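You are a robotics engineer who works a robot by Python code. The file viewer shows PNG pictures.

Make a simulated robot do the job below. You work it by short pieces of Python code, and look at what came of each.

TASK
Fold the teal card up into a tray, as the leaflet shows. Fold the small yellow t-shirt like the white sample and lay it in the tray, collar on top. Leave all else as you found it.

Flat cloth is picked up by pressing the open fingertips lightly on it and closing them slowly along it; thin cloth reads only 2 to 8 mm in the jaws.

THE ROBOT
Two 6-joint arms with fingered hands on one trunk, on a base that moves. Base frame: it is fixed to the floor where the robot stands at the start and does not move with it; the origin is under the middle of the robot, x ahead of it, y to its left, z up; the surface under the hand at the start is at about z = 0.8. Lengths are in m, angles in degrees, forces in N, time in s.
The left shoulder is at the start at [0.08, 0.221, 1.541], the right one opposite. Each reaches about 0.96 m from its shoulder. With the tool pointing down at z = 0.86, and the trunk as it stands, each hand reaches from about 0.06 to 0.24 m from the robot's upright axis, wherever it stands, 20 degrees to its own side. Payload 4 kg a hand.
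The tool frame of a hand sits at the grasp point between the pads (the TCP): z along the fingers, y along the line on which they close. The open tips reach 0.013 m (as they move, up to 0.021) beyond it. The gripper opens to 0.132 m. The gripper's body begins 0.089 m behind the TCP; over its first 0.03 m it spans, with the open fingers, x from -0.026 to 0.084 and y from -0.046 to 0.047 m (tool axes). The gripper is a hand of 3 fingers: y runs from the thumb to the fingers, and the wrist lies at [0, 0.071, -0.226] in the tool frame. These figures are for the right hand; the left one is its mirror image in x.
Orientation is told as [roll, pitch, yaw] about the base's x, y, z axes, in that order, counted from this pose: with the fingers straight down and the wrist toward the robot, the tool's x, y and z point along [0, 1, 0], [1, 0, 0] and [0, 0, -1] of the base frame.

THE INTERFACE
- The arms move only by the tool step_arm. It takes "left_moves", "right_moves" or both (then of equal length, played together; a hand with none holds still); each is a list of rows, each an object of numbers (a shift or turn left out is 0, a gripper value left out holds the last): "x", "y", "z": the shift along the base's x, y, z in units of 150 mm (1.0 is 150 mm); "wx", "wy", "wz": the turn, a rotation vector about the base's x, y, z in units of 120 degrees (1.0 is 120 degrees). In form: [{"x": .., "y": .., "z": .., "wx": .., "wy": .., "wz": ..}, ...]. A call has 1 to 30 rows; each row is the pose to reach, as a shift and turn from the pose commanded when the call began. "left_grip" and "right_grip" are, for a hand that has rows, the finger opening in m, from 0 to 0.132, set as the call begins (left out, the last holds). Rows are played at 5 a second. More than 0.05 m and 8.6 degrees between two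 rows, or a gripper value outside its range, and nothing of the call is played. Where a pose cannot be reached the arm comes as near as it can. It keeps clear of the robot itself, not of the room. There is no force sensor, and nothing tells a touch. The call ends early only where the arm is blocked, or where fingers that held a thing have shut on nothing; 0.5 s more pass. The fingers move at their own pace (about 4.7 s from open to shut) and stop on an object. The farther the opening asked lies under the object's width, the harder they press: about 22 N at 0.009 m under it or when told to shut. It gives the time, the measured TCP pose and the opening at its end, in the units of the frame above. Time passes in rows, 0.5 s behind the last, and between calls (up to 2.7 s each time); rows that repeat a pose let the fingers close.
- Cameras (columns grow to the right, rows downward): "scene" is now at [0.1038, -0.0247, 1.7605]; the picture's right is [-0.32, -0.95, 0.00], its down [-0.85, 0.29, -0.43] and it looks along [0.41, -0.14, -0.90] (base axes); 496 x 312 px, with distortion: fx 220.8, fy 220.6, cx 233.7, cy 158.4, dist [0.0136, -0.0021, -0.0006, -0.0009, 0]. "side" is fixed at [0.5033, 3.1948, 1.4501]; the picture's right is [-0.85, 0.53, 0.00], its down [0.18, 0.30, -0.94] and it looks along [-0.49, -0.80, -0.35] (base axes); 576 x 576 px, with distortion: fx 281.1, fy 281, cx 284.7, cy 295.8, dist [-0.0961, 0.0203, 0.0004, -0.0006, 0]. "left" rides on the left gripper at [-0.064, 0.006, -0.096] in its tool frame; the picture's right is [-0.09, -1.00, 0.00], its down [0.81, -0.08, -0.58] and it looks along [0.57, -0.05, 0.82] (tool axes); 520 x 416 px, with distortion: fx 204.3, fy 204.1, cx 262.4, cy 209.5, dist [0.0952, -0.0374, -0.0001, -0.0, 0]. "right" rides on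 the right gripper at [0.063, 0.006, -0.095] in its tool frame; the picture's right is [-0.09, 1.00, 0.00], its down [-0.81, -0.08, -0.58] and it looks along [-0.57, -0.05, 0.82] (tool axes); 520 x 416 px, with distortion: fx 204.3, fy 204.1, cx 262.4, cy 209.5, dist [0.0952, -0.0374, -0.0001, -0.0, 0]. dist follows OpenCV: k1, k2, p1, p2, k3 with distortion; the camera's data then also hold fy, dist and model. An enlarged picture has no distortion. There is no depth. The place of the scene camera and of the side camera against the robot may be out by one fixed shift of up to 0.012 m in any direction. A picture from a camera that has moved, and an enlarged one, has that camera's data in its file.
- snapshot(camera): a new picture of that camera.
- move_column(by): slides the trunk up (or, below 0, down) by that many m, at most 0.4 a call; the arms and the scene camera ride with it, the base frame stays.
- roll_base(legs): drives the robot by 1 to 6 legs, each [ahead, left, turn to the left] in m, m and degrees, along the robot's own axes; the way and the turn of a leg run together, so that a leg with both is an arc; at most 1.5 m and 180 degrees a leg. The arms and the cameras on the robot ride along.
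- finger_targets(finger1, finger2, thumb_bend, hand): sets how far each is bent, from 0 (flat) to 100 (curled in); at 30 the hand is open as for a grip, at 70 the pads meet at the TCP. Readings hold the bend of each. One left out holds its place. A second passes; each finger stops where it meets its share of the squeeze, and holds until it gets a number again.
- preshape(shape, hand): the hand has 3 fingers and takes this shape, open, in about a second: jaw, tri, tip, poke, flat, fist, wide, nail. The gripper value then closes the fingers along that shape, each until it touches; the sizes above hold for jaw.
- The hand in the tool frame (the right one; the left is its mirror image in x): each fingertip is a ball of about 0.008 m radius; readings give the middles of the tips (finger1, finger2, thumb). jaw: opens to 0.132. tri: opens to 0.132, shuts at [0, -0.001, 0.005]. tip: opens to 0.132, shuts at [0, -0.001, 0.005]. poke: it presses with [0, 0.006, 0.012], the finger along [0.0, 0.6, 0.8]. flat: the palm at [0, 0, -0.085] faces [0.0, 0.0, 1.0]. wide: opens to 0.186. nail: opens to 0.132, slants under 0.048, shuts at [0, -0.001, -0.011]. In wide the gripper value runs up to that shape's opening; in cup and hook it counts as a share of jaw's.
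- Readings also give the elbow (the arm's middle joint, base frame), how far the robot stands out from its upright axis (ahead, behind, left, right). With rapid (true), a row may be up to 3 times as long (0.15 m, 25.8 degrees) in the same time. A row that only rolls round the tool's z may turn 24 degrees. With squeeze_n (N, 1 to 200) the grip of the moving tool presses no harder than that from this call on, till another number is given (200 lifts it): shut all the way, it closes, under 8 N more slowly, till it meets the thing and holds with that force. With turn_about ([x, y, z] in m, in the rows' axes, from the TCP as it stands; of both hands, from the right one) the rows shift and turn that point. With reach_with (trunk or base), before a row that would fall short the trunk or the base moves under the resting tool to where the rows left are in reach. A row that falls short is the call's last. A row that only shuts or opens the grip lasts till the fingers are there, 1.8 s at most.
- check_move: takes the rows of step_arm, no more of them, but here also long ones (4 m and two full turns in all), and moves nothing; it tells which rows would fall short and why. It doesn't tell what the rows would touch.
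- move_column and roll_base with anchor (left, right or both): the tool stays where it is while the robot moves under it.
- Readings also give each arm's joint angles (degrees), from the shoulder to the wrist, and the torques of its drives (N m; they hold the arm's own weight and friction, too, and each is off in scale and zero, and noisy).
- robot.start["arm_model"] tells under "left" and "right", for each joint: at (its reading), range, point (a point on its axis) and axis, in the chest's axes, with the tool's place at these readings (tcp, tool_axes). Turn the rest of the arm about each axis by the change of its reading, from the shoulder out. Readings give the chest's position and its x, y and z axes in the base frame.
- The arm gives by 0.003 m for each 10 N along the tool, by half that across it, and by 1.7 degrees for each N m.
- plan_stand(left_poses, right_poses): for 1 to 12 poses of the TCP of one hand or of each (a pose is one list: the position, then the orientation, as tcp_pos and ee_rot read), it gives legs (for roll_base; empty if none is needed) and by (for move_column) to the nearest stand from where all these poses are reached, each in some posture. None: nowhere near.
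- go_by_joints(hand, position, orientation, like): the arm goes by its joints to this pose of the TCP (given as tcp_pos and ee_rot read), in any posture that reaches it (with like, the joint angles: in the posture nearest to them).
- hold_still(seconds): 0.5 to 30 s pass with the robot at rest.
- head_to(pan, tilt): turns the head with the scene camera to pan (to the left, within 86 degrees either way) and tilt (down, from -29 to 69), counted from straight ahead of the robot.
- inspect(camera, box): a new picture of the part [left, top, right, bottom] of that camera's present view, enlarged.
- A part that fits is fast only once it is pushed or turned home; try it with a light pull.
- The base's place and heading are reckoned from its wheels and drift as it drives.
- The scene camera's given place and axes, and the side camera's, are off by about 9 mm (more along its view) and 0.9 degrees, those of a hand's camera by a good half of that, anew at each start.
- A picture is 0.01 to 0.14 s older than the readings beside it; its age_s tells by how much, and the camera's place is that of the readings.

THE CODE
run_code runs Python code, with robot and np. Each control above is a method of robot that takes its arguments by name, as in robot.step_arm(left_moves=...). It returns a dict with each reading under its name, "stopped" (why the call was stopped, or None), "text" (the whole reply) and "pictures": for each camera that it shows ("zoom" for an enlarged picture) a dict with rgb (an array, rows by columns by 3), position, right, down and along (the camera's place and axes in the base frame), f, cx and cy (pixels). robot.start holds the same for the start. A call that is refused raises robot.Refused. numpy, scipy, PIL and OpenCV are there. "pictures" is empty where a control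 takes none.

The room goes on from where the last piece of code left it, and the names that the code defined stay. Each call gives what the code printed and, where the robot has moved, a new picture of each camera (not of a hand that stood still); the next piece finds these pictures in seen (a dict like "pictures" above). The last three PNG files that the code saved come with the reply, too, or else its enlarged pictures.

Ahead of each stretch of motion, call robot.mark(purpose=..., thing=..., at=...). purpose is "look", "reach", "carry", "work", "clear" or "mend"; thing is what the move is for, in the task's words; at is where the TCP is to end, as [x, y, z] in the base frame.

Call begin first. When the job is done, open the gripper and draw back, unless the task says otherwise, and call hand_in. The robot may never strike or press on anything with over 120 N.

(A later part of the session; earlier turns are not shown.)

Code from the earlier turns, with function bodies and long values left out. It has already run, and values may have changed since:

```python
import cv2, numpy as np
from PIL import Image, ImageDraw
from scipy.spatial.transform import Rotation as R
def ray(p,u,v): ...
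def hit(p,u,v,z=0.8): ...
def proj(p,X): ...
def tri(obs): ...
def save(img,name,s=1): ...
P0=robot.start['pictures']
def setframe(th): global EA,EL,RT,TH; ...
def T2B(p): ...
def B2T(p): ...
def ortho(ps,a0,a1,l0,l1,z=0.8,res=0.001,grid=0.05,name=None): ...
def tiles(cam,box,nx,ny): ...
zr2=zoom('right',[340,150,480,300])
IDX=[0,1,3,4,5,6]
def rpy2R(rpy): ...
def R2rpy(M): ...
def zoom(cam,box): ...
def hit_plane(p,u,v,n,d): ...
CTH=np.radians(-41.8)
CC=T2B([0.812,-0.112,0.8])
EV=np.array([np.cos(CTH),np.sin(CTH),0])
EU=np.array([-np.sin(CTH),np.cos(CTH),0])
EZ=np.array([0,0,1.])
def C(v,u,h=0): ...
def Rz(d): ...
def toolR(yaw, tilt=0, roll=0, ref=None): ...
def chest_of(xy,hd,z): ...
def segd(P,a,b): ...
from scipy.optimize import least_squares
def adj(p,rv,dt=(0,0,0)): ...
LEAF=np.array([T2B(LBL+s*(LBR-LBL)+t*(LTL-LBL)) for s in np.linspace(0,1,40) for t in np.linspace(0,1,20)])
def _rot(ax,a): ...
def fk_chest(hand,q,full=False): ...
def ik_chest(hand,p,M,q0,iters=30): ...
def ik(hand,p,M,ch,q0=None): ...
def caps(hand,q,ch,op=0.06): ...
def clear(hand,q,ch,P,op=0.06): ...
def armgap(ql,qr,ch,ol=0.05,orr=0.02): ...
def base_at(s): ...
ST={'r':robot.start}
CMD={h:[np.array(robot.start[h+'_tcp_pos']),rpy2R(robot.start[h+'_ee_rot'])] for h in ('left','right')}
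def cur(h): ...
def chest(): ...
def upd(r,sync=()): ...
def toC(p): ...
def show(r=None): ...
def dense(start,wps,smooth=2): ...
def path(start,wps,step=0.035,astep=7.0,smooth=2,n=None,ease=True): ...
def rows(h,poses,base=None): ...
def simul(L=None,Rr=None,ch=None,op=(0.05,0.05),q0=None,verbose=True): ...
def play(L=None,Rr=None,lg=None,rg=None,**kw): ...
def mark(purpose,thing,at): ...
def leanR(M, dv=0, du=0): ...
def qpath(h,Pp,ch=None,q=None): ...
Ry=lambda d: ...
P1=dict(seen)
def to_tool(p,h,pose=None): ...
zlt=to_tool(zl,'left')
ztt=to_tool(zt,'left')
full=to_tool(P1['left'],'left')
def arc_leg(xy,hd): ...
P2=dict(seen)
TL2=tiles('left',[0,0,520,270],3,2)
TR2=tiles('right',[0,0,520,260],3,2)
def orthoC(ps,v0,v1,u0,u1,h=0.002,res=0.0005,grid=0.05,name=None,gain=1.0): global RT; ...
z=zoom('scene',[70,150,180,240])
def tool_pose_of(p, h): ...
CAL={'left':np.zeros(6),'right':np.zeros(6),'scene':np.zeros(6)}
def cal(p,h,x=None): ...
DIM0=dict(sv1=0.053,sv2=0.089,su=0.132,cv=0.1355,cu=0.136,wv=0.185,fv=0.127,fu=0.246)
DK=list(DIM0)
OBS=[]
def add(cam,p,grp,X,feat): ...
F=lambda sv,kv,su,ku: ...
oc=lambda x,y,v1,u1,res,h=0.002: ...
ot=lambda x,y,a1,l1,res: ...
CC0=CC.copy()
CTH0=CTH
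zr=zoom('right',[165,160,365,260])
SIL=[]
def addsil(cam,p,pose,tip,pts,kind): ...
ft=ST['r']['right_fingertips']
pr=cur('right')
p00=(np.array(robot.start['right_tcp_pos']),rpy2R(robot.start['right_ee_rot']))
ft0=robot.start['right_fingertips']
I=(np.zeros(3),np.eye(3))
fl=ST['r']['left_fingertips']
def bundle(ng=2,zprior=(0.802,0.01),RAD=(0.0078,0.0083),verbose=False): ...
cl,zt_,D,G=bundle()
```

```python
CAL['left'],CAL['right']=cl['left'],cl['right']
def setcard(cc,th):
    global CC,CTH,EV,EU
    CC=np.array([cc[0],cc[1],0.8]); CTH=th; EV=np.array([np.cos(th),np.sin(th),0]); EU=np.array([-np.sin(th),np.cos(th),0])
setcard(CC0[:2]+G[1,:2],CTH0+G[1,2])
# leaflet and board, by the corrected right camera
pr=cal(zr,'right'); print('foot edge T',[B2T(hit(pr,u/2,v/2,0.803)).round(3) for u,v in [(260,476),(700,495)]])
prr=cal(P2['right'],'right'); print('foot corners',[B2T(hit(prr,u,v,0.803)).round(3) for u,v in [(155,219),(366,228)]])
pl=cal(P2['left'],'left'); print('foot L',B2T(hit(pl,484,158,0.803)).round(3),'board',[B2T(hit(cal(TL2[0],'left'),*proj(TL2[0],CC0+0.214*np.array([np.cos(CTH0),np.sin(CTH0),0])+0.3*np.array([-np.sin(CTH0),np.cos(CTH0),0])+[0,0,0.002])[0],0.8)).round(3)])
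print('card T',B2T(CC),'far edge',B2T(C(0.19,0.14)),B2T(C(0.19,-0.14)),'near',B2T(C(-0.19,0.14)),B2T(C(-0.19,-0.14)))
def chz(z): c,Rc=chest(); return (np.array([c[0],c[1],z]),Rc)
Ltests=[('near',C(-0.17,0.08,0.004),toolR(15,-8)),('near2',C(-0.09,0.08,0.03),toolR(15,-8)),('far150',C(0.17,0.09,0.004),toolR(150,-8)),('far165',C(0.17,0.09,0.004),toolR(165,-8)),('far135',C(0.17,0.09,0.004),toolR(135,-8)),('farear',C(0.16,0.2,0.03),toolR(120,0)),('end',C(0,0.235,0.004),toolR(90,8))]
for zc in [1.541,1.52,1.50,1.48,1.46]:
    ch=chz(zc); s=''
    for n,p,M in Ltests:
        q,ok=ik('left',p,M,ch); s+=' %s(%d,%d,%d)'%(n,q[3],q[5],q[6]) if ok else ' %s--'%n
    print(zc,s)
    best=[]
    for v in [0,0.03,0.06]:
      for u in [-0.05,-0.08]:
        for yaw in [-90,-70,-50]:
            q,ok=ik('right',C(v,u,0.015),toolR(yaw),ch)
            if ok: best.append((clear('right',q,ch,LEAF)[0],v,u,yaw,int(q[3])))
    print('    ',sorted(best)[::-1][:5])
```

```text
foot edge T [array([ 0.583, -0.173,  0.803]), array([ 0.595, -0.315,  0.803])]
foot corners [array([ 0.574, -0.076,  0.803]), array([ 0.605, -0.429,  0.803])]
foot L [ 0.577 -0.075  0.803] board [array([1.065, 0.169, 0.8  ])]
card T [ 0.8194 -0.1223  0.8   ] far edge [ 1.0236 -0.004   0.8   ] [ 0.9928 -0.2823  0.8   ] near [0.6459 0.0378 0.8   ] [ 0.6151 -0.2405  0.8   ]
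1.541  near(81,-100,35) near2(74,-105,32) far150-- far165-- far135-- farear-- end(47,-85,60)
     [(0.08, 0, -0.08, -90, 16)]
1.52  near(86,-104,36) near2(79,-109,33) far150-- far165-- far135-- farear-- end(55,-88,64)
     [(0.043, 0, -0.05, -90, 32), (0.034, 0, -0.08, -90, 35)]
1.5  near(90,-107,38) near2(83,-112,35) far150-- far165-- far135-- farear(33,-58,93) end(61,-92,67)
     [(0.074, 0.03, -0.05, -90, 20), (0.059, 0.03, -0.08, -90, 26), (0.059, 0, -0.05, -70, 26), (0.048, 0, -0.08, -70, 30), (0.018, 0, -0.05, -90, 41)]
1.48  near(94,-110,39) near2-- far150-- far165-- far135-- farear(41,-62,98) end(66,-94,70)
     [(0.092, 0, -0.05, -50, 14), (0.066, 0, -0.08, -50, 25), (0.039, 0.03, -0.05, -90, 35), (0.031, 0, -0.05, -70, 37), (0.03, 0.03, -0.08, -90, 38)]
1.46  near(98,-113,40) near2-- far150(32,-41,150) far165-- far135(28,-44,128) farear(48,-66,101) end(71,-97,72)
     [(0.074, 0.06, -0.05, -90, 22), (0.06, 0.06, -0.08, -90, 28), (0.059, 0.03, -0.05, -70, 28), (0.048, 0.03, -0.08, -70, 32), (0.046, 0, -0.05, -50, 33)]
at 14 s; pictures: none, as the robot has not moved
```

```python
LEAF=LEAF+T2B([0.009,-0.002,0]); BOARD=np.array([T2B([1.062,l,z]) for l in np.arange(-0.65,0.83,0.01) for z in np.arange(0.8,0.921,0.02)]+[T2B([1.075,l,z]) for l in np.arange(-0.65,0.83,0.02) for z in np.arange(0.92,1.3,0.02)])
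NT=np.array([0,-0.031,0.0015]); NF=np.array([0,0.029,0.0015])
def at(pt,M,off): return (np.array(pt)-M@off,M)
ZC=1.465; dz=ST['r']['chest position'][2]-ZC
ch=chz(ZC)
for v,u,yaw in [(0.04,-0.055,-80),(0.045,-0.06,-80),(0.03,-0.06,-65),(0.05,-0.06,-85),(0.04,-0.06,-70)]:
    q,ok=ik('right',C(v,u,0.013),toolR(yaw),ch); print(v,u,yaw,ok,q[IDX].round(),clear('right',q,ch,LEAF))
HOLD=(C(0.04,-0.06,0.013),toolR(-70)); qr,_=ik('right',*HOLD,ch)
for yaw in (10,20,30):
  for tl in (-12,-18):
    s=''
    for v,h,t in [(-0.2,0,tl),(-0.18,0.03,tl+10),(-0.125,0.035,tl)]:
        q,ok=ik('left',*at(C(v,0.08,h),toolR(yaw,t),NT),ch); s+=' | %s J6 %d %s %s'%(ok,q[5],clear('left',q,ch,LEAF),armgap(q,qr,ch,0.044,0.05))
    print(yaw,tl,s)
for yaw in (140,150,160):
    s=''
    for v,h,t in [(0.2,0,-12),(0.18,0.03,0),(0.125,0.035,-12)]:
        q,ok=ik('left',*at(C(v,0.06,h),toolR(yaw,t),NT),ch); s+=' | %s %s %s %s'%(ok,q[[3,6]].round(),clear('left',q,ch,BOARD,0.044),armgap(q,qr,ch,0.044,0.05))
    print(yaw,s)
```

```text
0.04 -0.055 -80 True [-22.  41.  27.  42. -73.  75.] (0.056, 'elb')
0.045 -0.06 -80 True [-21.  43.  22.  43. -71.  73.] (0.069, 'elb')
0.03 -0.06 -65 False [-22.  48.  12.  40. -76.  60.] (0.091, 'elb')
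0.05 -0.06 -85 True [-21.  42.  23.  44. -69.  77.] (0.065, 'elb')
0.04 -0.06 -70 False [-21.  46.  16.  41. -75.  64.] (0.085, 'elb')
10 -12  | True J6 -111 (0.086, 'fore2') (0.147, 'f/t') | False J6 -115 (0.097, 'fore') (0.093, 'cam/wrist') | False J6 -115 (0.095, 'fore') (0.075, 'cam/wrist')
10 -18  | True J6 -106 (0.075, 'fore2') (0.152, 'f/t') | False J6 -115 (0.095, 'fore') (0.114, 'cam/wrist') | True J6 -114 (0.09, 'fore') (0.094, 'cam/wrist')
20 -12  | True J6 -109 (0.091, 'fore2') (0.149, 'cam/wrist') | False J6 -115 (0.105, 'fore') (0.096, 'cam/wrist') | False J6 -115 (0.099, 'fore') (0.075, 'cam/wrist')
20 -18  | True J6 -104 (0.078, 'fore2') (0.157, 'cam/wrist') | False J6 -115 (0.101, 'fore') (0.115, 'cam/wrist') | True J6 -111 (0.092, 'fore') (0.085, 'cam/wrist')
30 -12  | True J6 -105 (0.095, 'fore2') (0.143, 'cam/wrist') | False J6 -115 (0.112, 'fore') (0.104, 'cam/wrist') | True J6 -113 (0.102, 'fore') (0.075, 'cam/wrist')
30 -18  | True J6 -101 (0.08, 'fore2') (0.149, 'cam/wrist') | True J6 -114 (0.106, 'fore2') (0.118, 'cam/wrist') | True J6 -109 (0.095, 'fore') (0.079, 'cam/wrist')
140  | False [   2. -172.] (-0.021, 'wrist') (0.039, 'f/cam') | True [ 55. 137.] (0.012, 'cam') (0.072, 'wrist/cam') | True [ 63. 148.] (0.053, 'cam') (0.05, 'wrist/cam')
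150  | False [  24. -172.] (-0.002, 't') (0.051, 'f/cam') | True [ 57. 152.] (0.025, 'cam') (0.067, 'wrist/cam') | True [ 64. 161.] (0.064, 'cam') (0.05, 'wrist/cam')
160  | False [  24. -172.] (0.002, 't') (0.063, 'f/cam') | True [ 59. 169.] (0.025, 't') (0.062, 'wrist/cam') | False [  64. -172.] (0.07, 't') (0.048, 'wrist/cam')
at 14 s; pictures: none, as the robot has not moved
```

```python
for ZC in (1.505,1.495,1.485):
    ch=chz(ZC); print('Z',ZC)
    for v,u,yaw in [(0.03,-0.06,-90),(0.035,-0.06,-90),(0.04,-0.06,-90),(0.0,-0.06,-90),(-0.005,-0.06,-90),(0.0,-0.06,-80),(0.0,-0.06,-72)]:
        q,ok=ik('right',C(v,u,0.013),toolR(yaw),ch); print('  ',v,u,yaw,ok,q[3].round(),clear('right',q,ch,LEAF),end=';')
    print()
    qr,_=ik('right',C(0.0,-0.06,0.013),toolR(-85),ch)
    for yaw,tl in ((20,-14),(30,-14)):
        s=''
        for v,h,t in [(-0.2,0,tl),(-0.18,0.03,tl+10),(-0.125,0.035,tl)]:
            q,ok=ik('left',*at(C(v,0.08,h),toolR(yaw,t),NT),ch); s+=' | %s J6 %d'%(ok,q[5])
        print('  ',yaw,tl,s)
    for yaw in (150,160):
        s=''
        for v,h,t in [(0.2,0,-12),(0.18,0.03,-5),(0.125,0.035,-12)]:
            q,ok=ik('left',*at(C(v-0.035,0.09,h),toolR(yaw,t),NT),ch); s+=' | %s %s %s %s'%(ok,q[[3,6]].round(),clear('left',q,ch,BOARD,0.044),armgap(q,qr,ch,0.044,0.05))
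        print('  ',yaw,s)
```

```text
Z 1.505
   0.03 -0.06 -90 False 12.0 (0.085, 'elb');   0.035 -0.06 -90 False 6.0 (0.1, 'elb');   0.04 -0.06 -90 False 26.0 (0.061, 'elb');   0.0 -0.06 -90 True 40.0 (0.016, 'elb');   -0.005 -0.06 -90 True 42.0 (0.01, 'elb');   0.0 -0.06 -80 True 33.0 (0.035, 'elb');   0.0 -0.06 -72 True 25.0 (0.056, 'elb');
   20 -14  | True J6 -101 | True J6 -114 | True J6 -108
   30 -14  | True J6 -98 | True J6 -110 | True J6 -105
   150  | True [ 19. 148.] (0.019, 'cam') (0.11, 'wrist/cam') | True [ 56. 150.] (0.049, 'cam') (0.108, 'wrist/cam') | True [ 67. 157.] (0.094, 'cam') (0.083, 'wrist/wrist')
   160  | True [ 23. 165.] (0.026, 'wrist') (0.109, 'wrist/cam') | True [ 57. 166.] (0.053, 't') (0.105, 'wrist/cam') | True [ 67. 170.] (0.103, 't') (0.082, 'wrist/wrist')
Z 1.495
   0.03 -0.06 -90 True 26.0 (0.054, 'elb');   0.035 -0.06 -90 True 20.0 (0.07, 'elb');   0.04 -0.06 -90 False 13.0 (0.085, 'elb');   0.0 -0.06 -90 True 44.0 (0.005, 'elb');   -0.005 -0.06 -90 True 46.0 (-0.0, 'elb');   0.0 -0.06 -80 True 38.0 (0.022, 'elb');   0.0 -0.06 -72 True 32.0 (0.038, 'elb');
   20 -14  | True J6 -102 | False J6 -115 | True J6 -110
   30 -14  | True J6 -99 | True J6 -112 | True J6 -107
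   150  | True [ 29. 150.] (0.019, 'cam') (0.11, 'wrist/cam') | True [ 58. 151.] (0.049, 'cam') (0.108, 'wrist/cam') | True [ 69. 157.] (0.094, 'cam') (0.083, 'wrist/wrist')
   160  | True [ 31. 166.] (0.026, 'wrist') (0.109, 'wrist/cam') | True [ 59. 166.] (0.053, 't') (0.105, 'wrist/cam') | True [ 69. 170.] (0.103, 't') (0.082, 'wrist/wrist')
Z 1.485
   0.03 -0.06 -90 True 33.0 (0.038, 'elb');   0.035 -0.06 -90 True 29.0 (0.048, 'elb');   0.04 -0.06 -90 True 24.0 (0.06, 'elb');   0.0 -0.06 -90 True 48.0 (-0.005, 'elb');   -0.005 -0.06 -90 True 49.0 (-0.01, 'elb');   0.0 -0.06 -80 True 42.0 (0.011, 'elb');   0.0 -0.06 -72 True 37.0 (0.025, 'elb');
   20 -14  | True J6 -104 | False J6 -115 | True J6 -111
   30 -14  | True J6 -101 | True J6 -113 | True J6 -108
   150  | True [ 35. 151.] (0.018, 'cam') (0.11, 'wrist/cam') | True [ 61. 152.] (0.049, 'cam') (0.108, 'wrist/cam') | True [ 71. 158.] (0.094, 'cam') (0.083, 'wrist/wrist')
   160  | True [ 36. 166.] (0.026, 'wrist') (0.109, 'wrist/cam') | True [ 62. 167.] (0.053, 't') (0.105, 'wrist/cam') | True [ 72. 170.] (0.103, 't') (0.082, 'wrist/wrist')
at 14 s; pictures: none, as the robot has not moved
```

```python
ZC=1.505; dz=ST['r']['chest position'][2]-ZC
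MH=toolR(-88); MN=toolR(20,-14)
RP=path(CMD['right'],[(C(0.0,-0.08,0.13),toolR(-80)),(C(0.015,-0.06,0.013+0.012+dz),MH)])
LP=path(CMD['left'],[at(C(-0.203,0.08,0.018+dz),MN,NT)],n=len(RP))
q,bad,w=simul(LP,RP,op=(0.044,0.05))
assert not bad and w['r-leaf'][0]>0.025
mark('reach','teal card: near long wall',LP[-1][0]-[0,0,dz])
play(LP,RP)
r=upd(robot.move_column(by=float(-dz)))
for h in CMD: CMD[h][0]=CMD[h][0]-[0,0,dz]
show()
```

```text
n 6 bad [] {'l-leaf': (0.078, 'wrist', 5), 'l-board': (0.297, 'f', 0), 'r-leaf': (0.051, 'elb', 0), 'r-board': (0.148, 'cam', 5), 'arms': (0.101, 'cam/t', 1)} maxjump {'left': 4, 'right': 10} end q {'left': array([ -11.,  -14.,   98.,   18., -104.,   44.]), 'right': array([-22.,  32.,  36.,  43., -69.,  82.])}
left C [-0.1752  0.0889  0.0638] err mm [-0.2 -1.2  0.5] rot err 0.2 open 0.0432 bend [60.0, 60.0, 48.0] q [-11.4, -14.2, 0.0, 99.1, 18.0, -104.0, 44.2]
right C [ 0.0153 -0.0617  0.0602] err mm [ 0.3 -1.7 -1.1] rot err 0.4 open 0.0499 bend [55.0, 55.0, 55.0] q [-21.9, 31.4, 0.0, 38.4, 42.6, -69.4, 82.7]
stopped None chest z 1.5413 t 17.2
left C [-0.175   0.089   0.0277] err mm [ 0.1 -1.2  0.7] rot err 0.2 open 0.0432 bend [60.0, 60.0, 48.0] q [-11.3, -14.1, 0.0, 99.2, 18.0, -104.2, 44.2]
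right C [ 0.0153 -0.0617  0.0245] err mm [ 0.3 -1.7 -0.5] rot err 0.4 open 0.0499 bend [55.0, 55.0, 55.0] q [-21.9, 31.3, 0.0, 38.7, 42.6, -69.5, 82.8]
stopped None chest z 1.5043 t 18.5
at 19 s; pictures: scene, right, left, side
```

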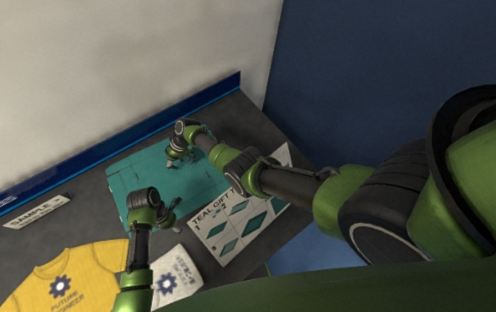

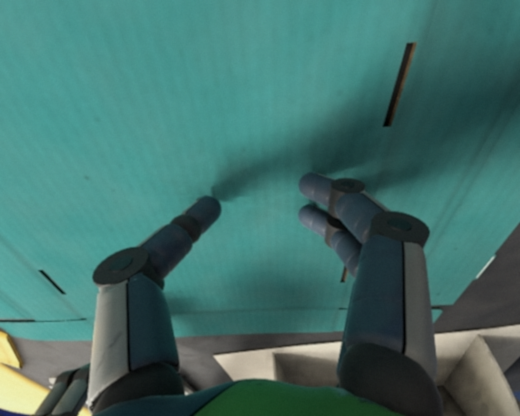

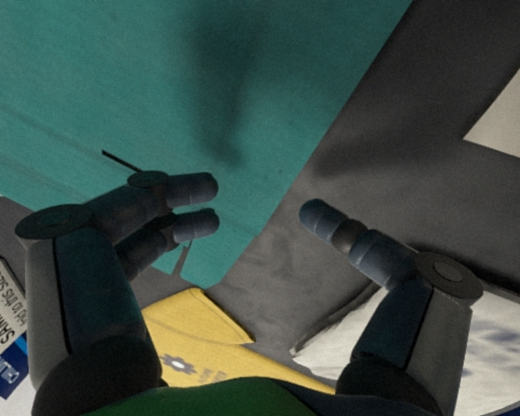

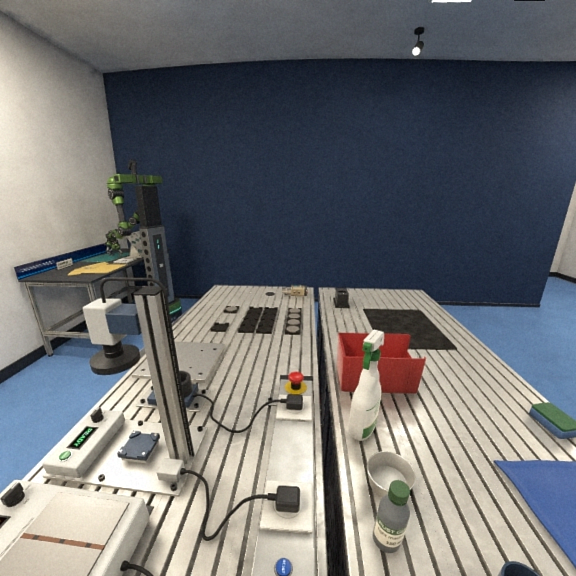

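```python
SV,WV,CU,EUc,D1,D2,FU=0.1385,0.1897,0.1408,0.1445,0.198,0.204,0.2546
def cardlines(h=0.0025):
    Ls=[]
    for s in (1,-1):
        Ls+=[[C(s*WV,-CU,h),C(s*WV,CU,h)],[C(s*SV,-CU,h),C(s*SV,CU,h)],[C(-0.1308,s*FU,h),C(0.1308,s*FU,h)],[C(-SV,s*EUc,h),C(SV,s*EUc,h)],[C(-SV,s*D1,h),C(SV,s*D1,h)],[C(-SV,s*D2,h),C(SV,s*D2,h)]]
        for t in (1,-1): Ls+=[[C(t*0.0546,s*0.1372,h),C(t*0.0911,s*0.1372,h)]]
    return Ls
def overlay(p,cam,Ls=(),pts=(),name='a.png',s=2,gain=1.0):
    q=cal(p,cam); im=Image.fromarray(np.clip(p['rgb']*gain,0,255).astype(np.uint8)); im=im.resize((int(im.width*s),int(im.height*s)),Image.BICUBIC); d=ImageDraw.Draw(im)
    for a,b in Ls:
        X=np.array(a)+np.linspace(0,1,60)[:,None]*(np.array(b)-np.array(a)); dep=(X-q['position'])@q['along']; off=np.linalg.norm(X-q['position'],axis=1)
        ok=dep>0.5*off
        for u,v in (proj(q,X[ok])+0.5)*s if ok.any() else []: d.ellipse([u-1,v-1,u+1,v+1],fill=(255,0,0))
    for X in pts:
        u,v=(proj(q,X)[0]+0.5)*s; d.ellipse([u-4,v-4,u+4,v+4],outline=(255,255,0),width=2)
    im.save(name)
pl,Ml=cur('left')
z=zoom('left',[160,60,400,300]); overlay(z,'left',cardlines(),[pl+Ml@NT],'a.png',gain=1.8)
z=zoom('right',[260,0,520,340]); overlay(z,'right',cardlines(),[],'b.png')
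z=zoom('left',[40,120,260,320]); overlay(z,'left',cardlines(),[],'c.png',gain=1.8)
```

```text
at 19 s; pictures: a.png, b.png, c.png
```

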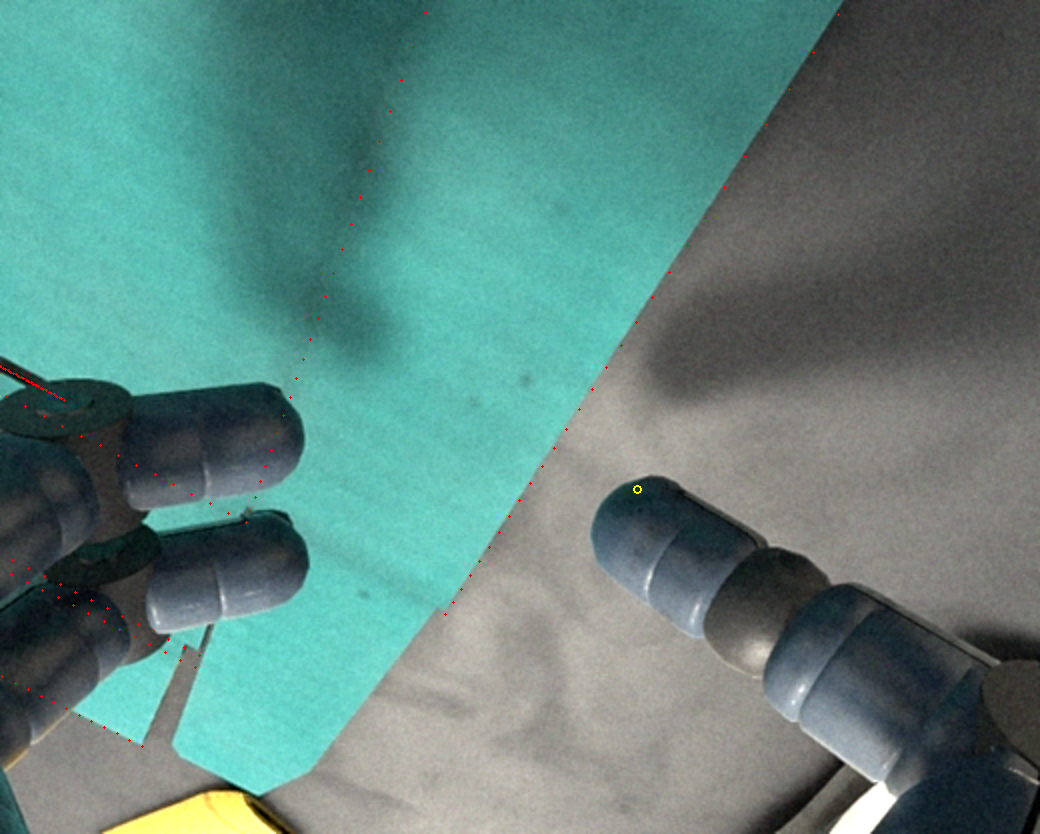

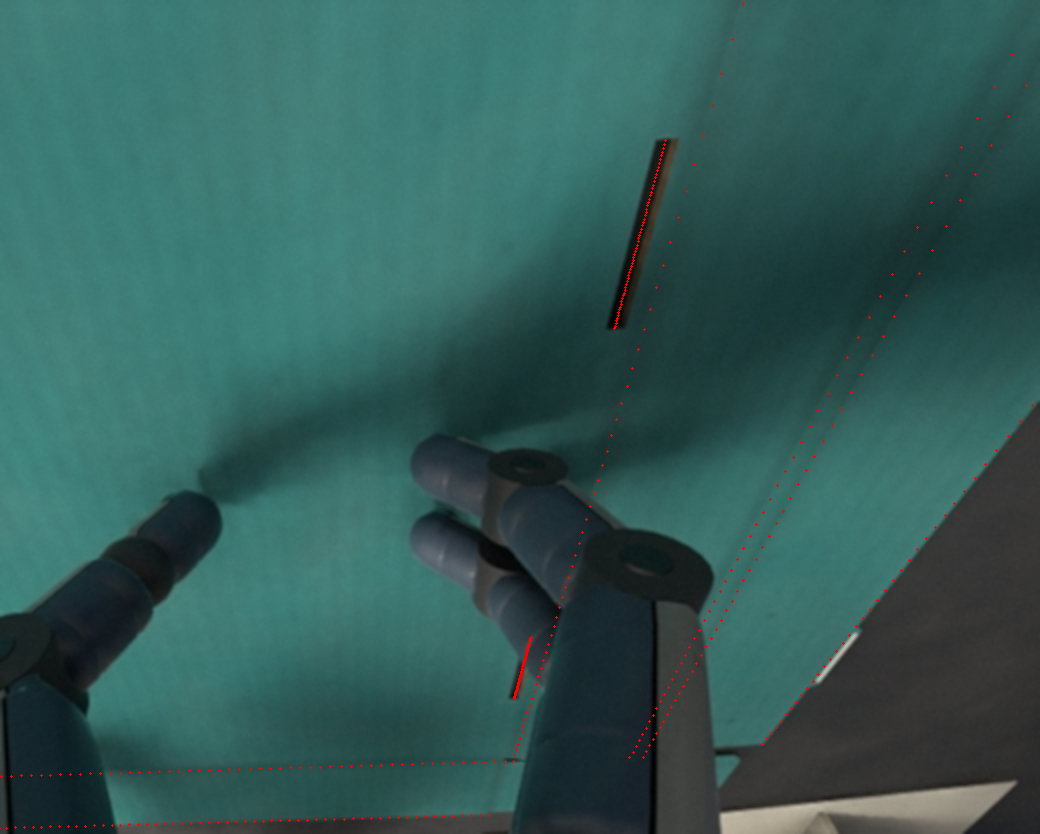

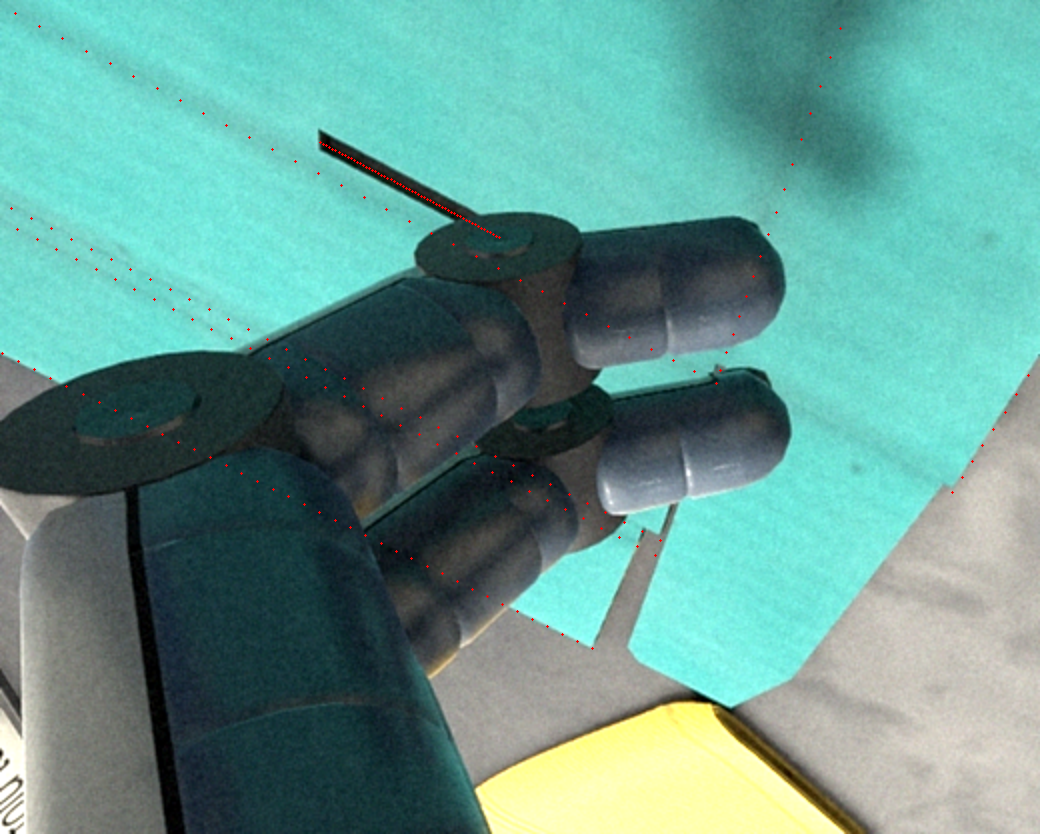

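```python
print(ST['r']['left_joint torques'],ST['r']['right_joint torques'])
RP=path(CMD['right'],[(C(0.015,-0.06,0.0135),MH)],n=4)
LP=path(CMD['left'],[at(C(-0.200,0.08,-0.001),MN,NT)],n=4)
mark('reach','teal card: near long wall',LP[-1][0])
r=play(LP,RP)
def tips(): r=ST['r']; print('tips L',r['left_fingertips'],'R',r['right_fingertips']); print('tq',r['left_joint torques'],r['right_joint torques'])
tips()
pl,Ml=cur('left'); print('nail',toC(pl+Ml@NT))
z=zoom('left',[240,130,380,260]); overlay(z,'left',cardlines(),[pl+Ml@NT],'a.png',gain=1.8)
```

```text
[1.0, 3.57, 0.83, 7.34, 0.55, 0.12, -0.19] [0.79, 18.99, -0.29, 6.13, 0.55, -0.03, -0.18]
left C [-0.1725  0.0886  0.0086] err mm [-0.4 -1.6  0.6] rot err 0.2 open 0.0432 bend [60.0, 60.0, 48.0] q [-11.1, -13.0, 0.0, 94.9, 17.7, -101.2, 43.0]
right C [ 0.0159 -0.0615  0.0168] err mm [ 0.9 -1.5  3.3] rot err 0.1 open 0.0506 bend [55.0, 55.0, 55.0] q [-21.8, 33.2, 0.0, 33.9, 43.6, -67.2, 80.9]
stopped None chest z 1.5045 t 20.0
tips L [[-0.0122, 0.0302, -0.0092], [0.0119, 0.0302, -0.0093], [0.0005, -0.0306, -0.011]] R [[0.0125, 0.0332, 0.0047], [-0.0121, 0.0325, 0.0049], [0.0004, -0.0348, 0.0038]]
tq [1.38, 3.51, 0.6, 6.63, 0.63, -0.06, 0.02] [0.43, 14.92, -0.36, 4.54, -0.04, 0.75, -0.41]
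nail [-0.2004  0.0784 -0.0003]
at 20 s; pictures: scene, right, left, side, a.png
```

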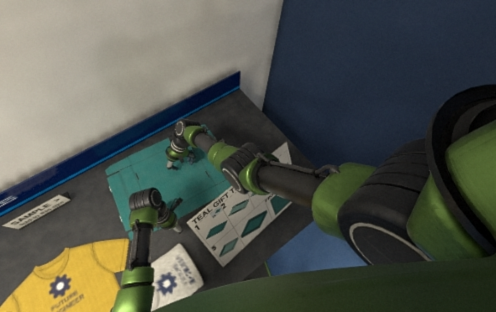

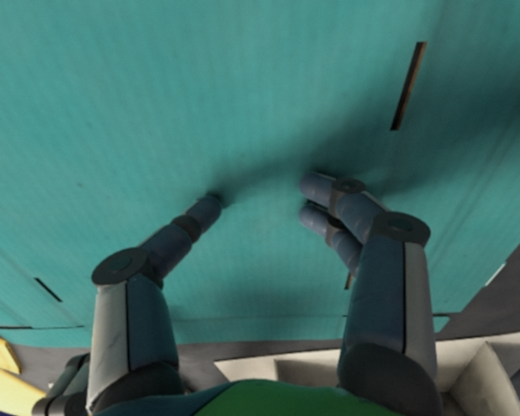

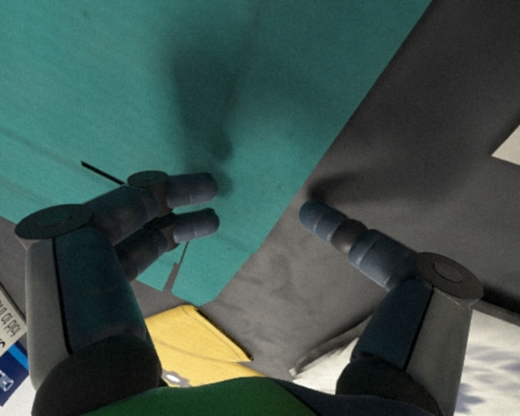

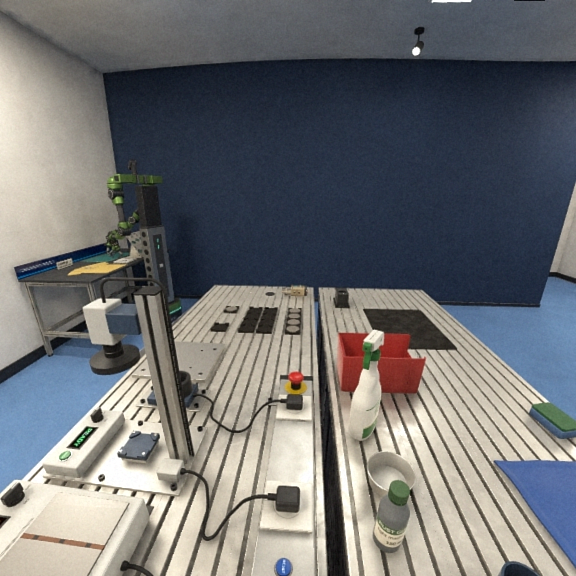

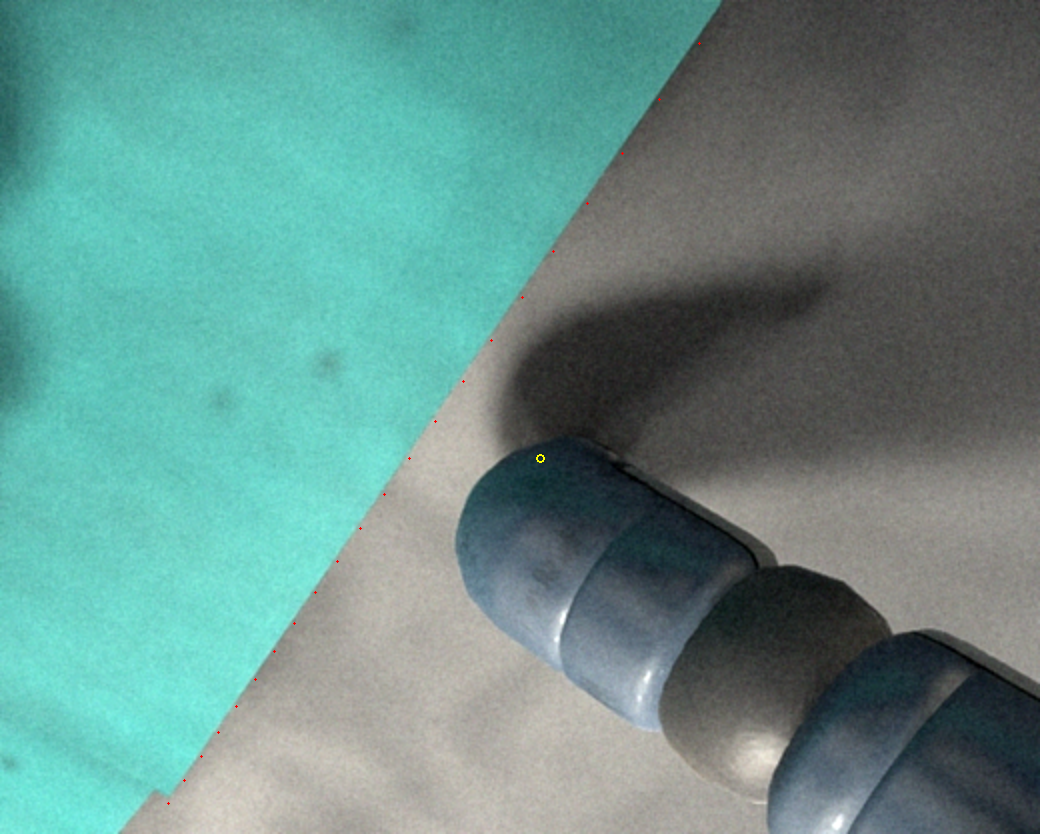

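```python
LP=[at(C(-0.1995,0.08,-0.003),MN,NT),at(C(-0.197,0.08,-0.003),MN,NT),at(C(-0.192,0.08,-0.003),MN,NT),at(C(-0.187,0.08,-0.003),MN,NT)]
mark('work','teal card: near long wall',LP[-1][0])
r=play(LP); tips()
pl,Ml=cur('left'); print('nail',toC(pl+Ml@NT))
z=zoom('left',[240,130,380,260]); overlay(z,'left',cardlines(),[pl+Ml@NT],'a.png',gain=1.8)
z=zoom('right',[0,300,130,416]); overlay(z,'right',cardlines(),[pl+Ml@NT],'b.png',gain=1.3)
```

```text
left C [-0.161   0.0889  0.0071] err mm [-1.9 -1.3  1.1] rot err 0.4 open 0.0461 bend [60.0, 60.0, 48.0] q [-10.1, -11.1, 0.0, 93.0, 17.5, -101.7, 42.0]
right C [ 0.0163 -0.0614  0.0175] err mm [ 1.3 -1.4  4. ] rot err 0.3 open 0.0486 bend [55.0, 55.0, 55.0] q [-21.9, 33.2, 0.0, 33.9, 43.4, -67.1, 81.1]
stopped None chest z 1.5044 t 21.5
tips L [[-0.0122, 0.0302, -0.0092], [0.0119, 0.0302, -0.0093], [-0.0005, -0.0335, -0.0123]] R [[0.0115, 0.0328, 0.0058], [-0.0121, 0.0325, 0.0049], [0.0004, -0.0348, 0.0038]]
tq [1.53, 6.29, 1.42, 7.19, 0.15, 0.85, -0.26] [0.76, 14.04, -0.14, 3.76, 0.18, 0.29, -0.37]
nail [-0.189   0.0787 -0.0016]
at 22 s; pictures: scene, left, side, a.png, b.png
```

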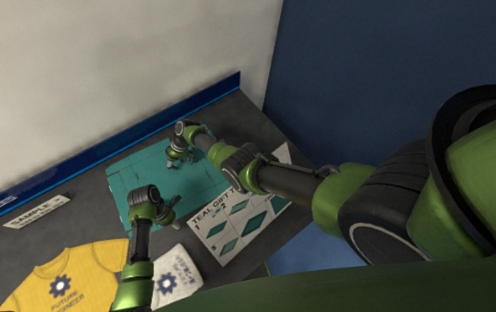

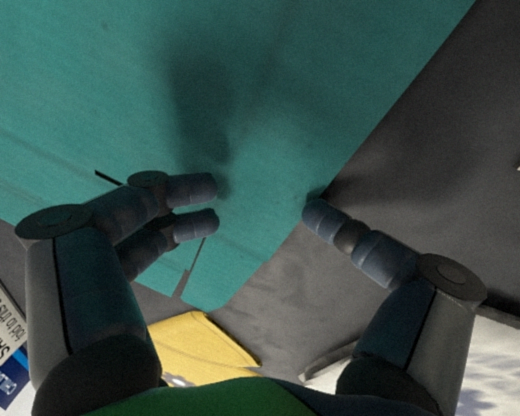

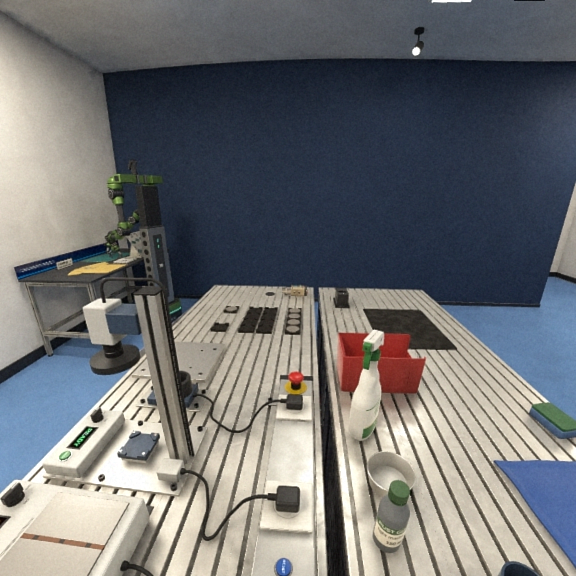

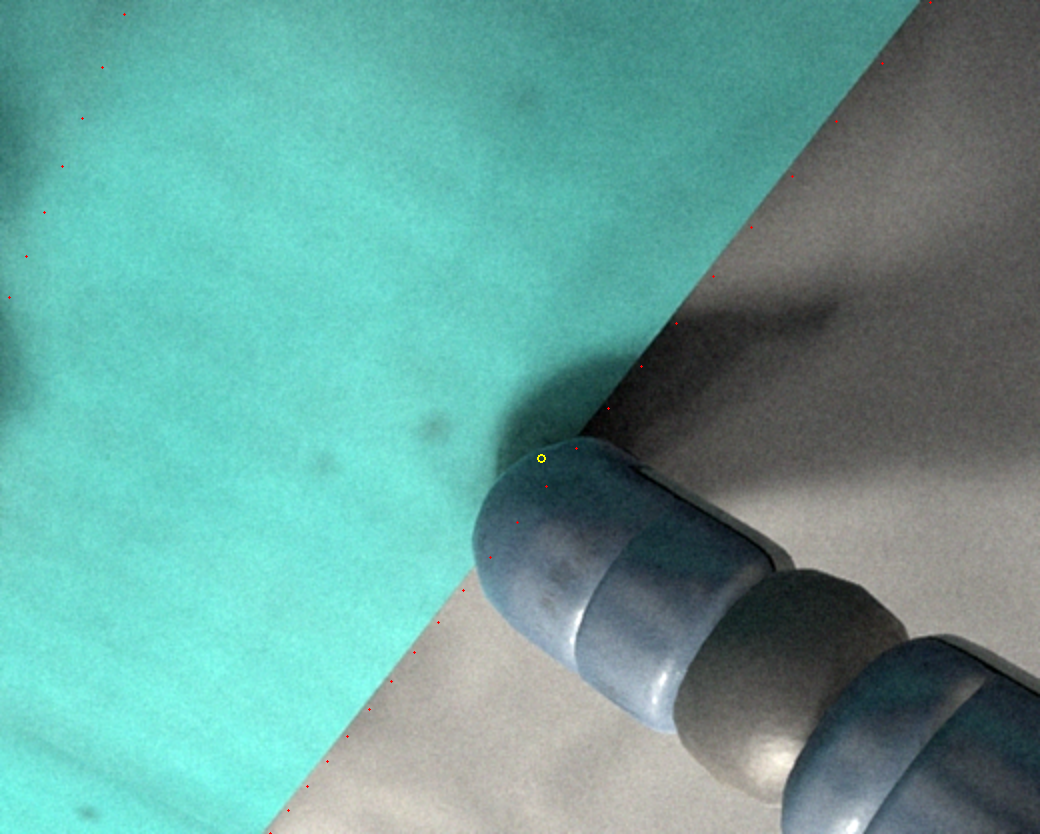

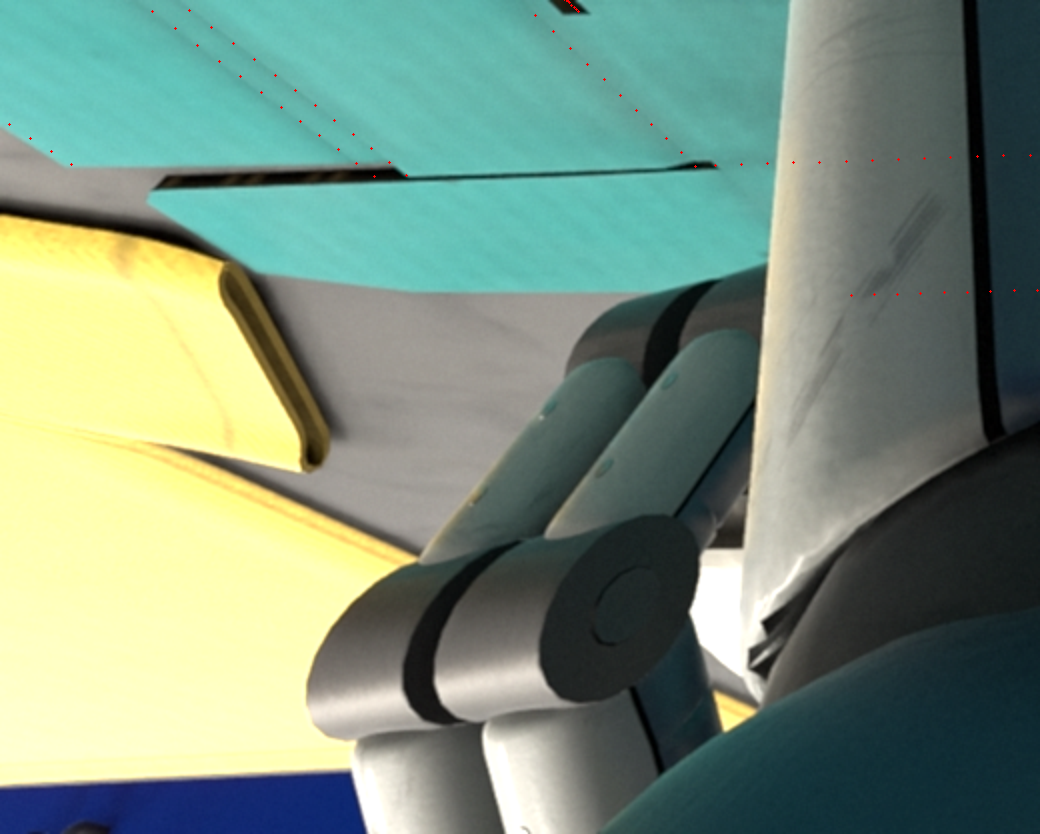

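```python
z1=zoom('left',[180,198,228,240]); save(np.clip(z1['rgb']*2.5,0,255),'a.png',2)
z2=zoom('right',[290,165,350,228]); save(np.clip(z2['rgb']*1.6,0,255),'b.png',2)
z3=zoom('right',[180,185,232,232]); save(np.clip(z3['rgb']*1.6,0,255),'c.png',2)
zltc=cal(zlt,'left'); zttc=cal(ztt,'left'); fullc=cal(full,'left')
print('DIP1',hit_plane(zltc,220/2,190/2,[1,0,0],-0.0215),'DIP2',hit_plane(zltc,305/2,535/2,[1,0,0],0.0025),'tDIP',hit_plane(zttc,720/2,540/2,[1,0,0],0),'tPIP',hit_plane(fullc,449,273,[1,0,0],-0.013),'PIP',hit_plane(fullc,53,220,[1,0,0],-0.0235))
print('tip2',hit_plane(zltc,678/2,563/2,[1,0,0],0.012),'tip1',hit_plane(zltc,655/2,272/2,[1,0,0],-0.012),'thumb',hit_plane(zttc,375/2,315/2,[1,0,0],0))
for x in (0.012,0.0095,0.007):
    print(x,[(hit_plane(zltc,u/2,v/2,[1,0,0],x)-hit_plane(zltc,678/2,563/2,[1,0,0],0.012))[1:].round(4) for u,v in [(650,455),(675,442),(712,440),(742,448),(756,473)]])
```

```text
DIP1 [-0.0215  0.0493 -0.0215] DIP2 [ 0.0025  0.0502 -0.0199] tDIP [ 0.     -0.0434 -0.0267] tPIP [-0.013  -0.0617 -0.0559] PIP [-0.0235  0.0597 -0.0543]
tip2 [ 0.012   0.031  -0.0088] tip1 [-0.012   0.0304 -0.0103] thumb [ 0.     -0.0303 -0.0105]
0.012 [array([0.0048, 0.0124]), array([0.0034, 0.0143]), array([0.0007, 0.0149]), array([-0.0017,  0.0141]), array([-0.0033,  0.0111])]
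0.0095 [array([0.0038, 0.009 ]), array([0.0024, 0.0108]), array([-0.0001,  0.0114]), array([-0.0025,  0.0107]), array([-0.0041,  0.0077])]
0.007 [array([0.0028, 0.0056]), array([0.0015, 0.0074]), array([-0.001 ,  0.0079]), array([-0.0033,  0.0072]), array([-0.0048,  0.0044])]
at 22 s; pictures: a.png, b.png, c.png
```

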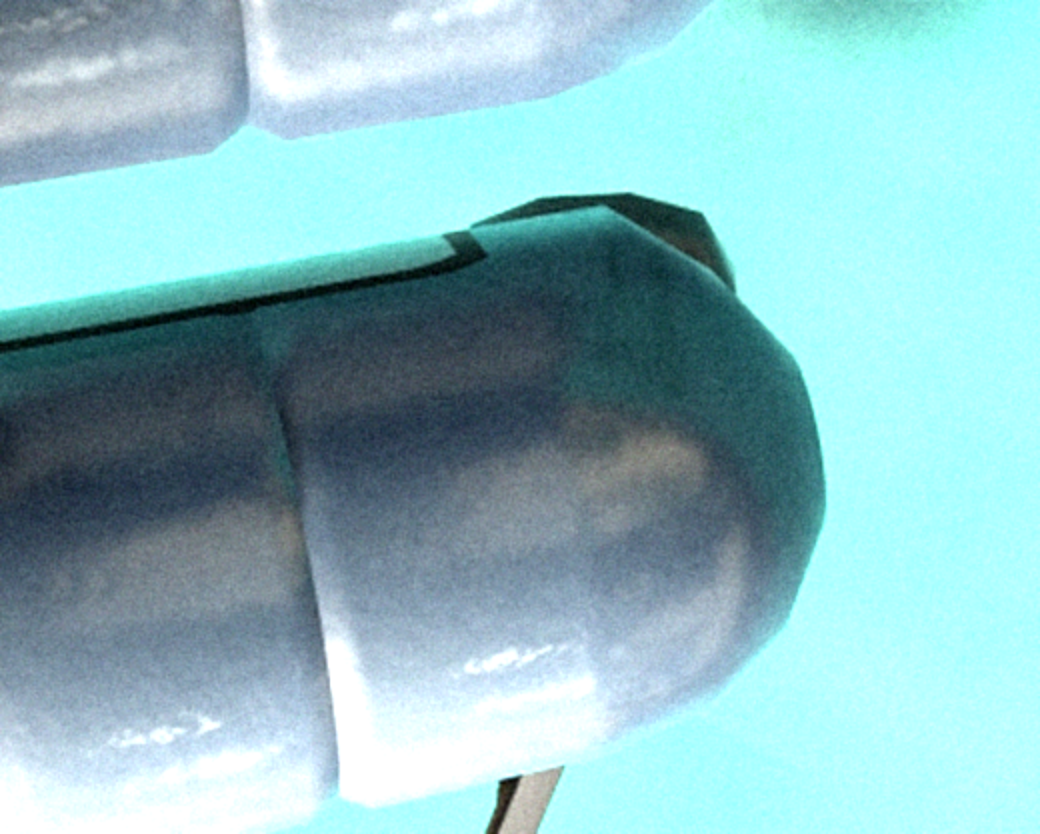

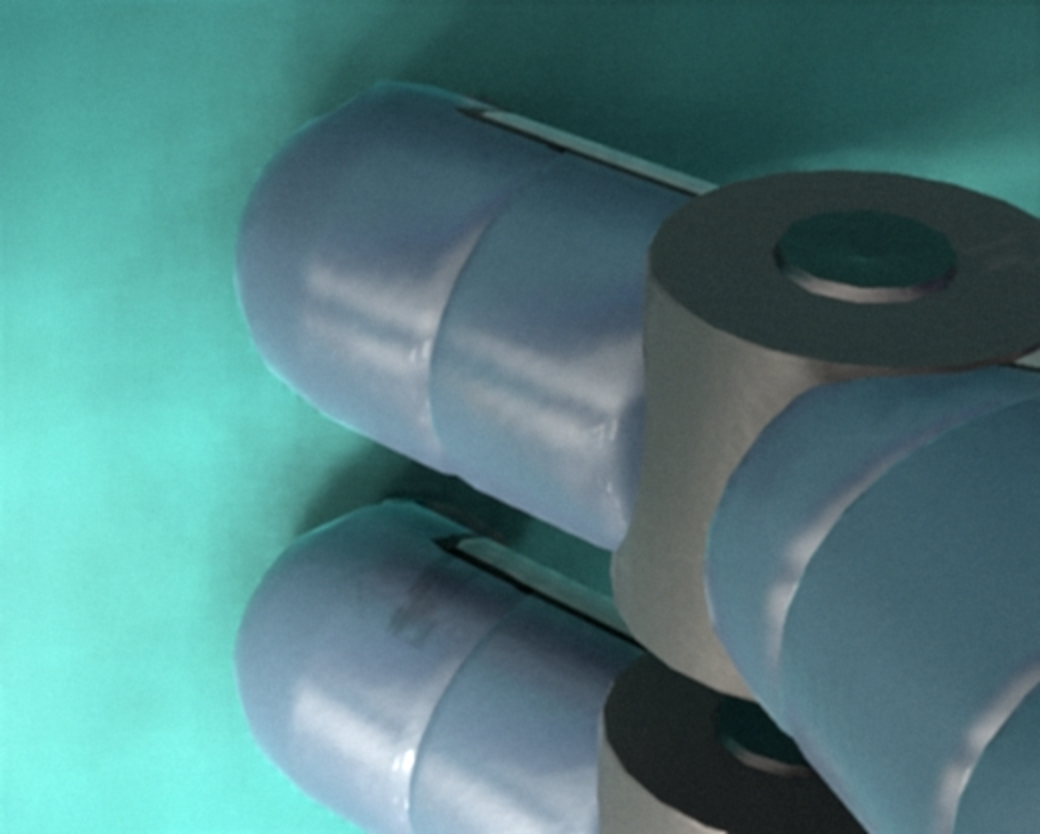

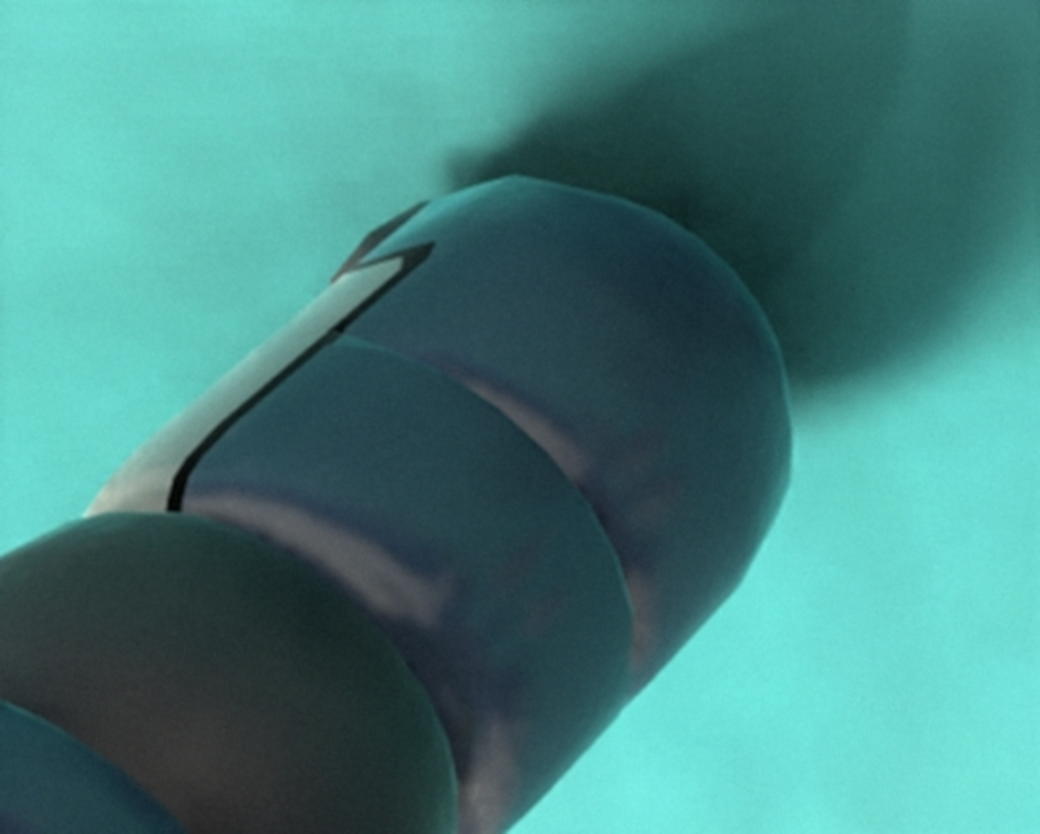

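```python
BT=np.array([0,-0.0305,-0.011]); BF=np.array([0,0.0302,-0.0093])
def ball(h='left',i=2):
    p,M=cur(h); return toC(p+M@np.array(ST['r'][h+'_fingertips'][i]))
b0=toC(CMD['left'][0]+CMD['left'][1]@BT); print('cmd ball',b0,'real',ball())
LP=[at(C(b0[0]+0.001*k/4,b0[1],b0[2]-0.001*k/4),toolR(20,-14-18*k/4),BT) for k in range(1,5)]
RP=path(CMD['right'],[(C(0.015,-0.06,0.0115),MH)],n=4)
q,bad,w=simul(LP,RP,op=(0.044,0.05))
assert not bad and w['l-leaf'][0]>0.015
r=play(LP,RP); tips(); print('ball',ball())
z=zoom('left',[240,130,380,260]); overlay(z,'left',cardlines(),[],'a.png',gain=1.8)
```

```text
cmd ball [-0.1894  0.0791  0.0092] real [-0.1941  0.0763  0.0112]
n 4 bad [] {'l-leaf': (0.047, 'wrist', 3), 'l-board': (0.336, 'f', 0), 'r-leaf': (0.046, 'elb', 0), 'r-board': (0.143, 'cam', 0), 'arms': (0.125, 'cam/wrist', 0)} maxjump {'left': 4, 'right': 6} end q {'left': array([-21., -18.,  99.,   6., -86.,  52.]), 'right': array([-22.,  36.,  27.,  45., -65.,  78.])}
left C [-0.161   0.0885  0.0155] err mm [-2.4 -1.5  0.4] rot err 0.6 open 0.0432 bend [60.0, 60.0, 48.0] q [-21.7, -18.5, 0.0, 99.4, 6.5, -86.2, 52.1]
right C [ 0.0181 -0.0622  0.0169] err mm [ 3.1 -2.2  5.4] rot err 0.5 open 0.0474 bend [55.0, 56.0, 56.0] q [-21.9, 33.7, 0.0, 32.9, 43.3, -66.6, 80.6]
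stopped None chest z 1.5044 t 23.1
tips L [[-0.0122, 0.0302, -0.0092], [0.0119, 0.0302, -0.0093], [-0.0002, -0.0308, -0.0119]] R [[0.0126, 0.0328, 0.0048], [-0.0118, 0.0327, 0.0057], [-0.0005, -0.0311, 0.0034]]
tq [1.44, 4.77, 1.21, 9.02, -0.27, 1.39, -0.25] [-1.36, 10.91, -0.21, 2.08, 0.43, -0.19, -0.04]
ball [-0.1915  0.0774  0.0095]
at 23 s; pictures: scene, left, side, a.png
```

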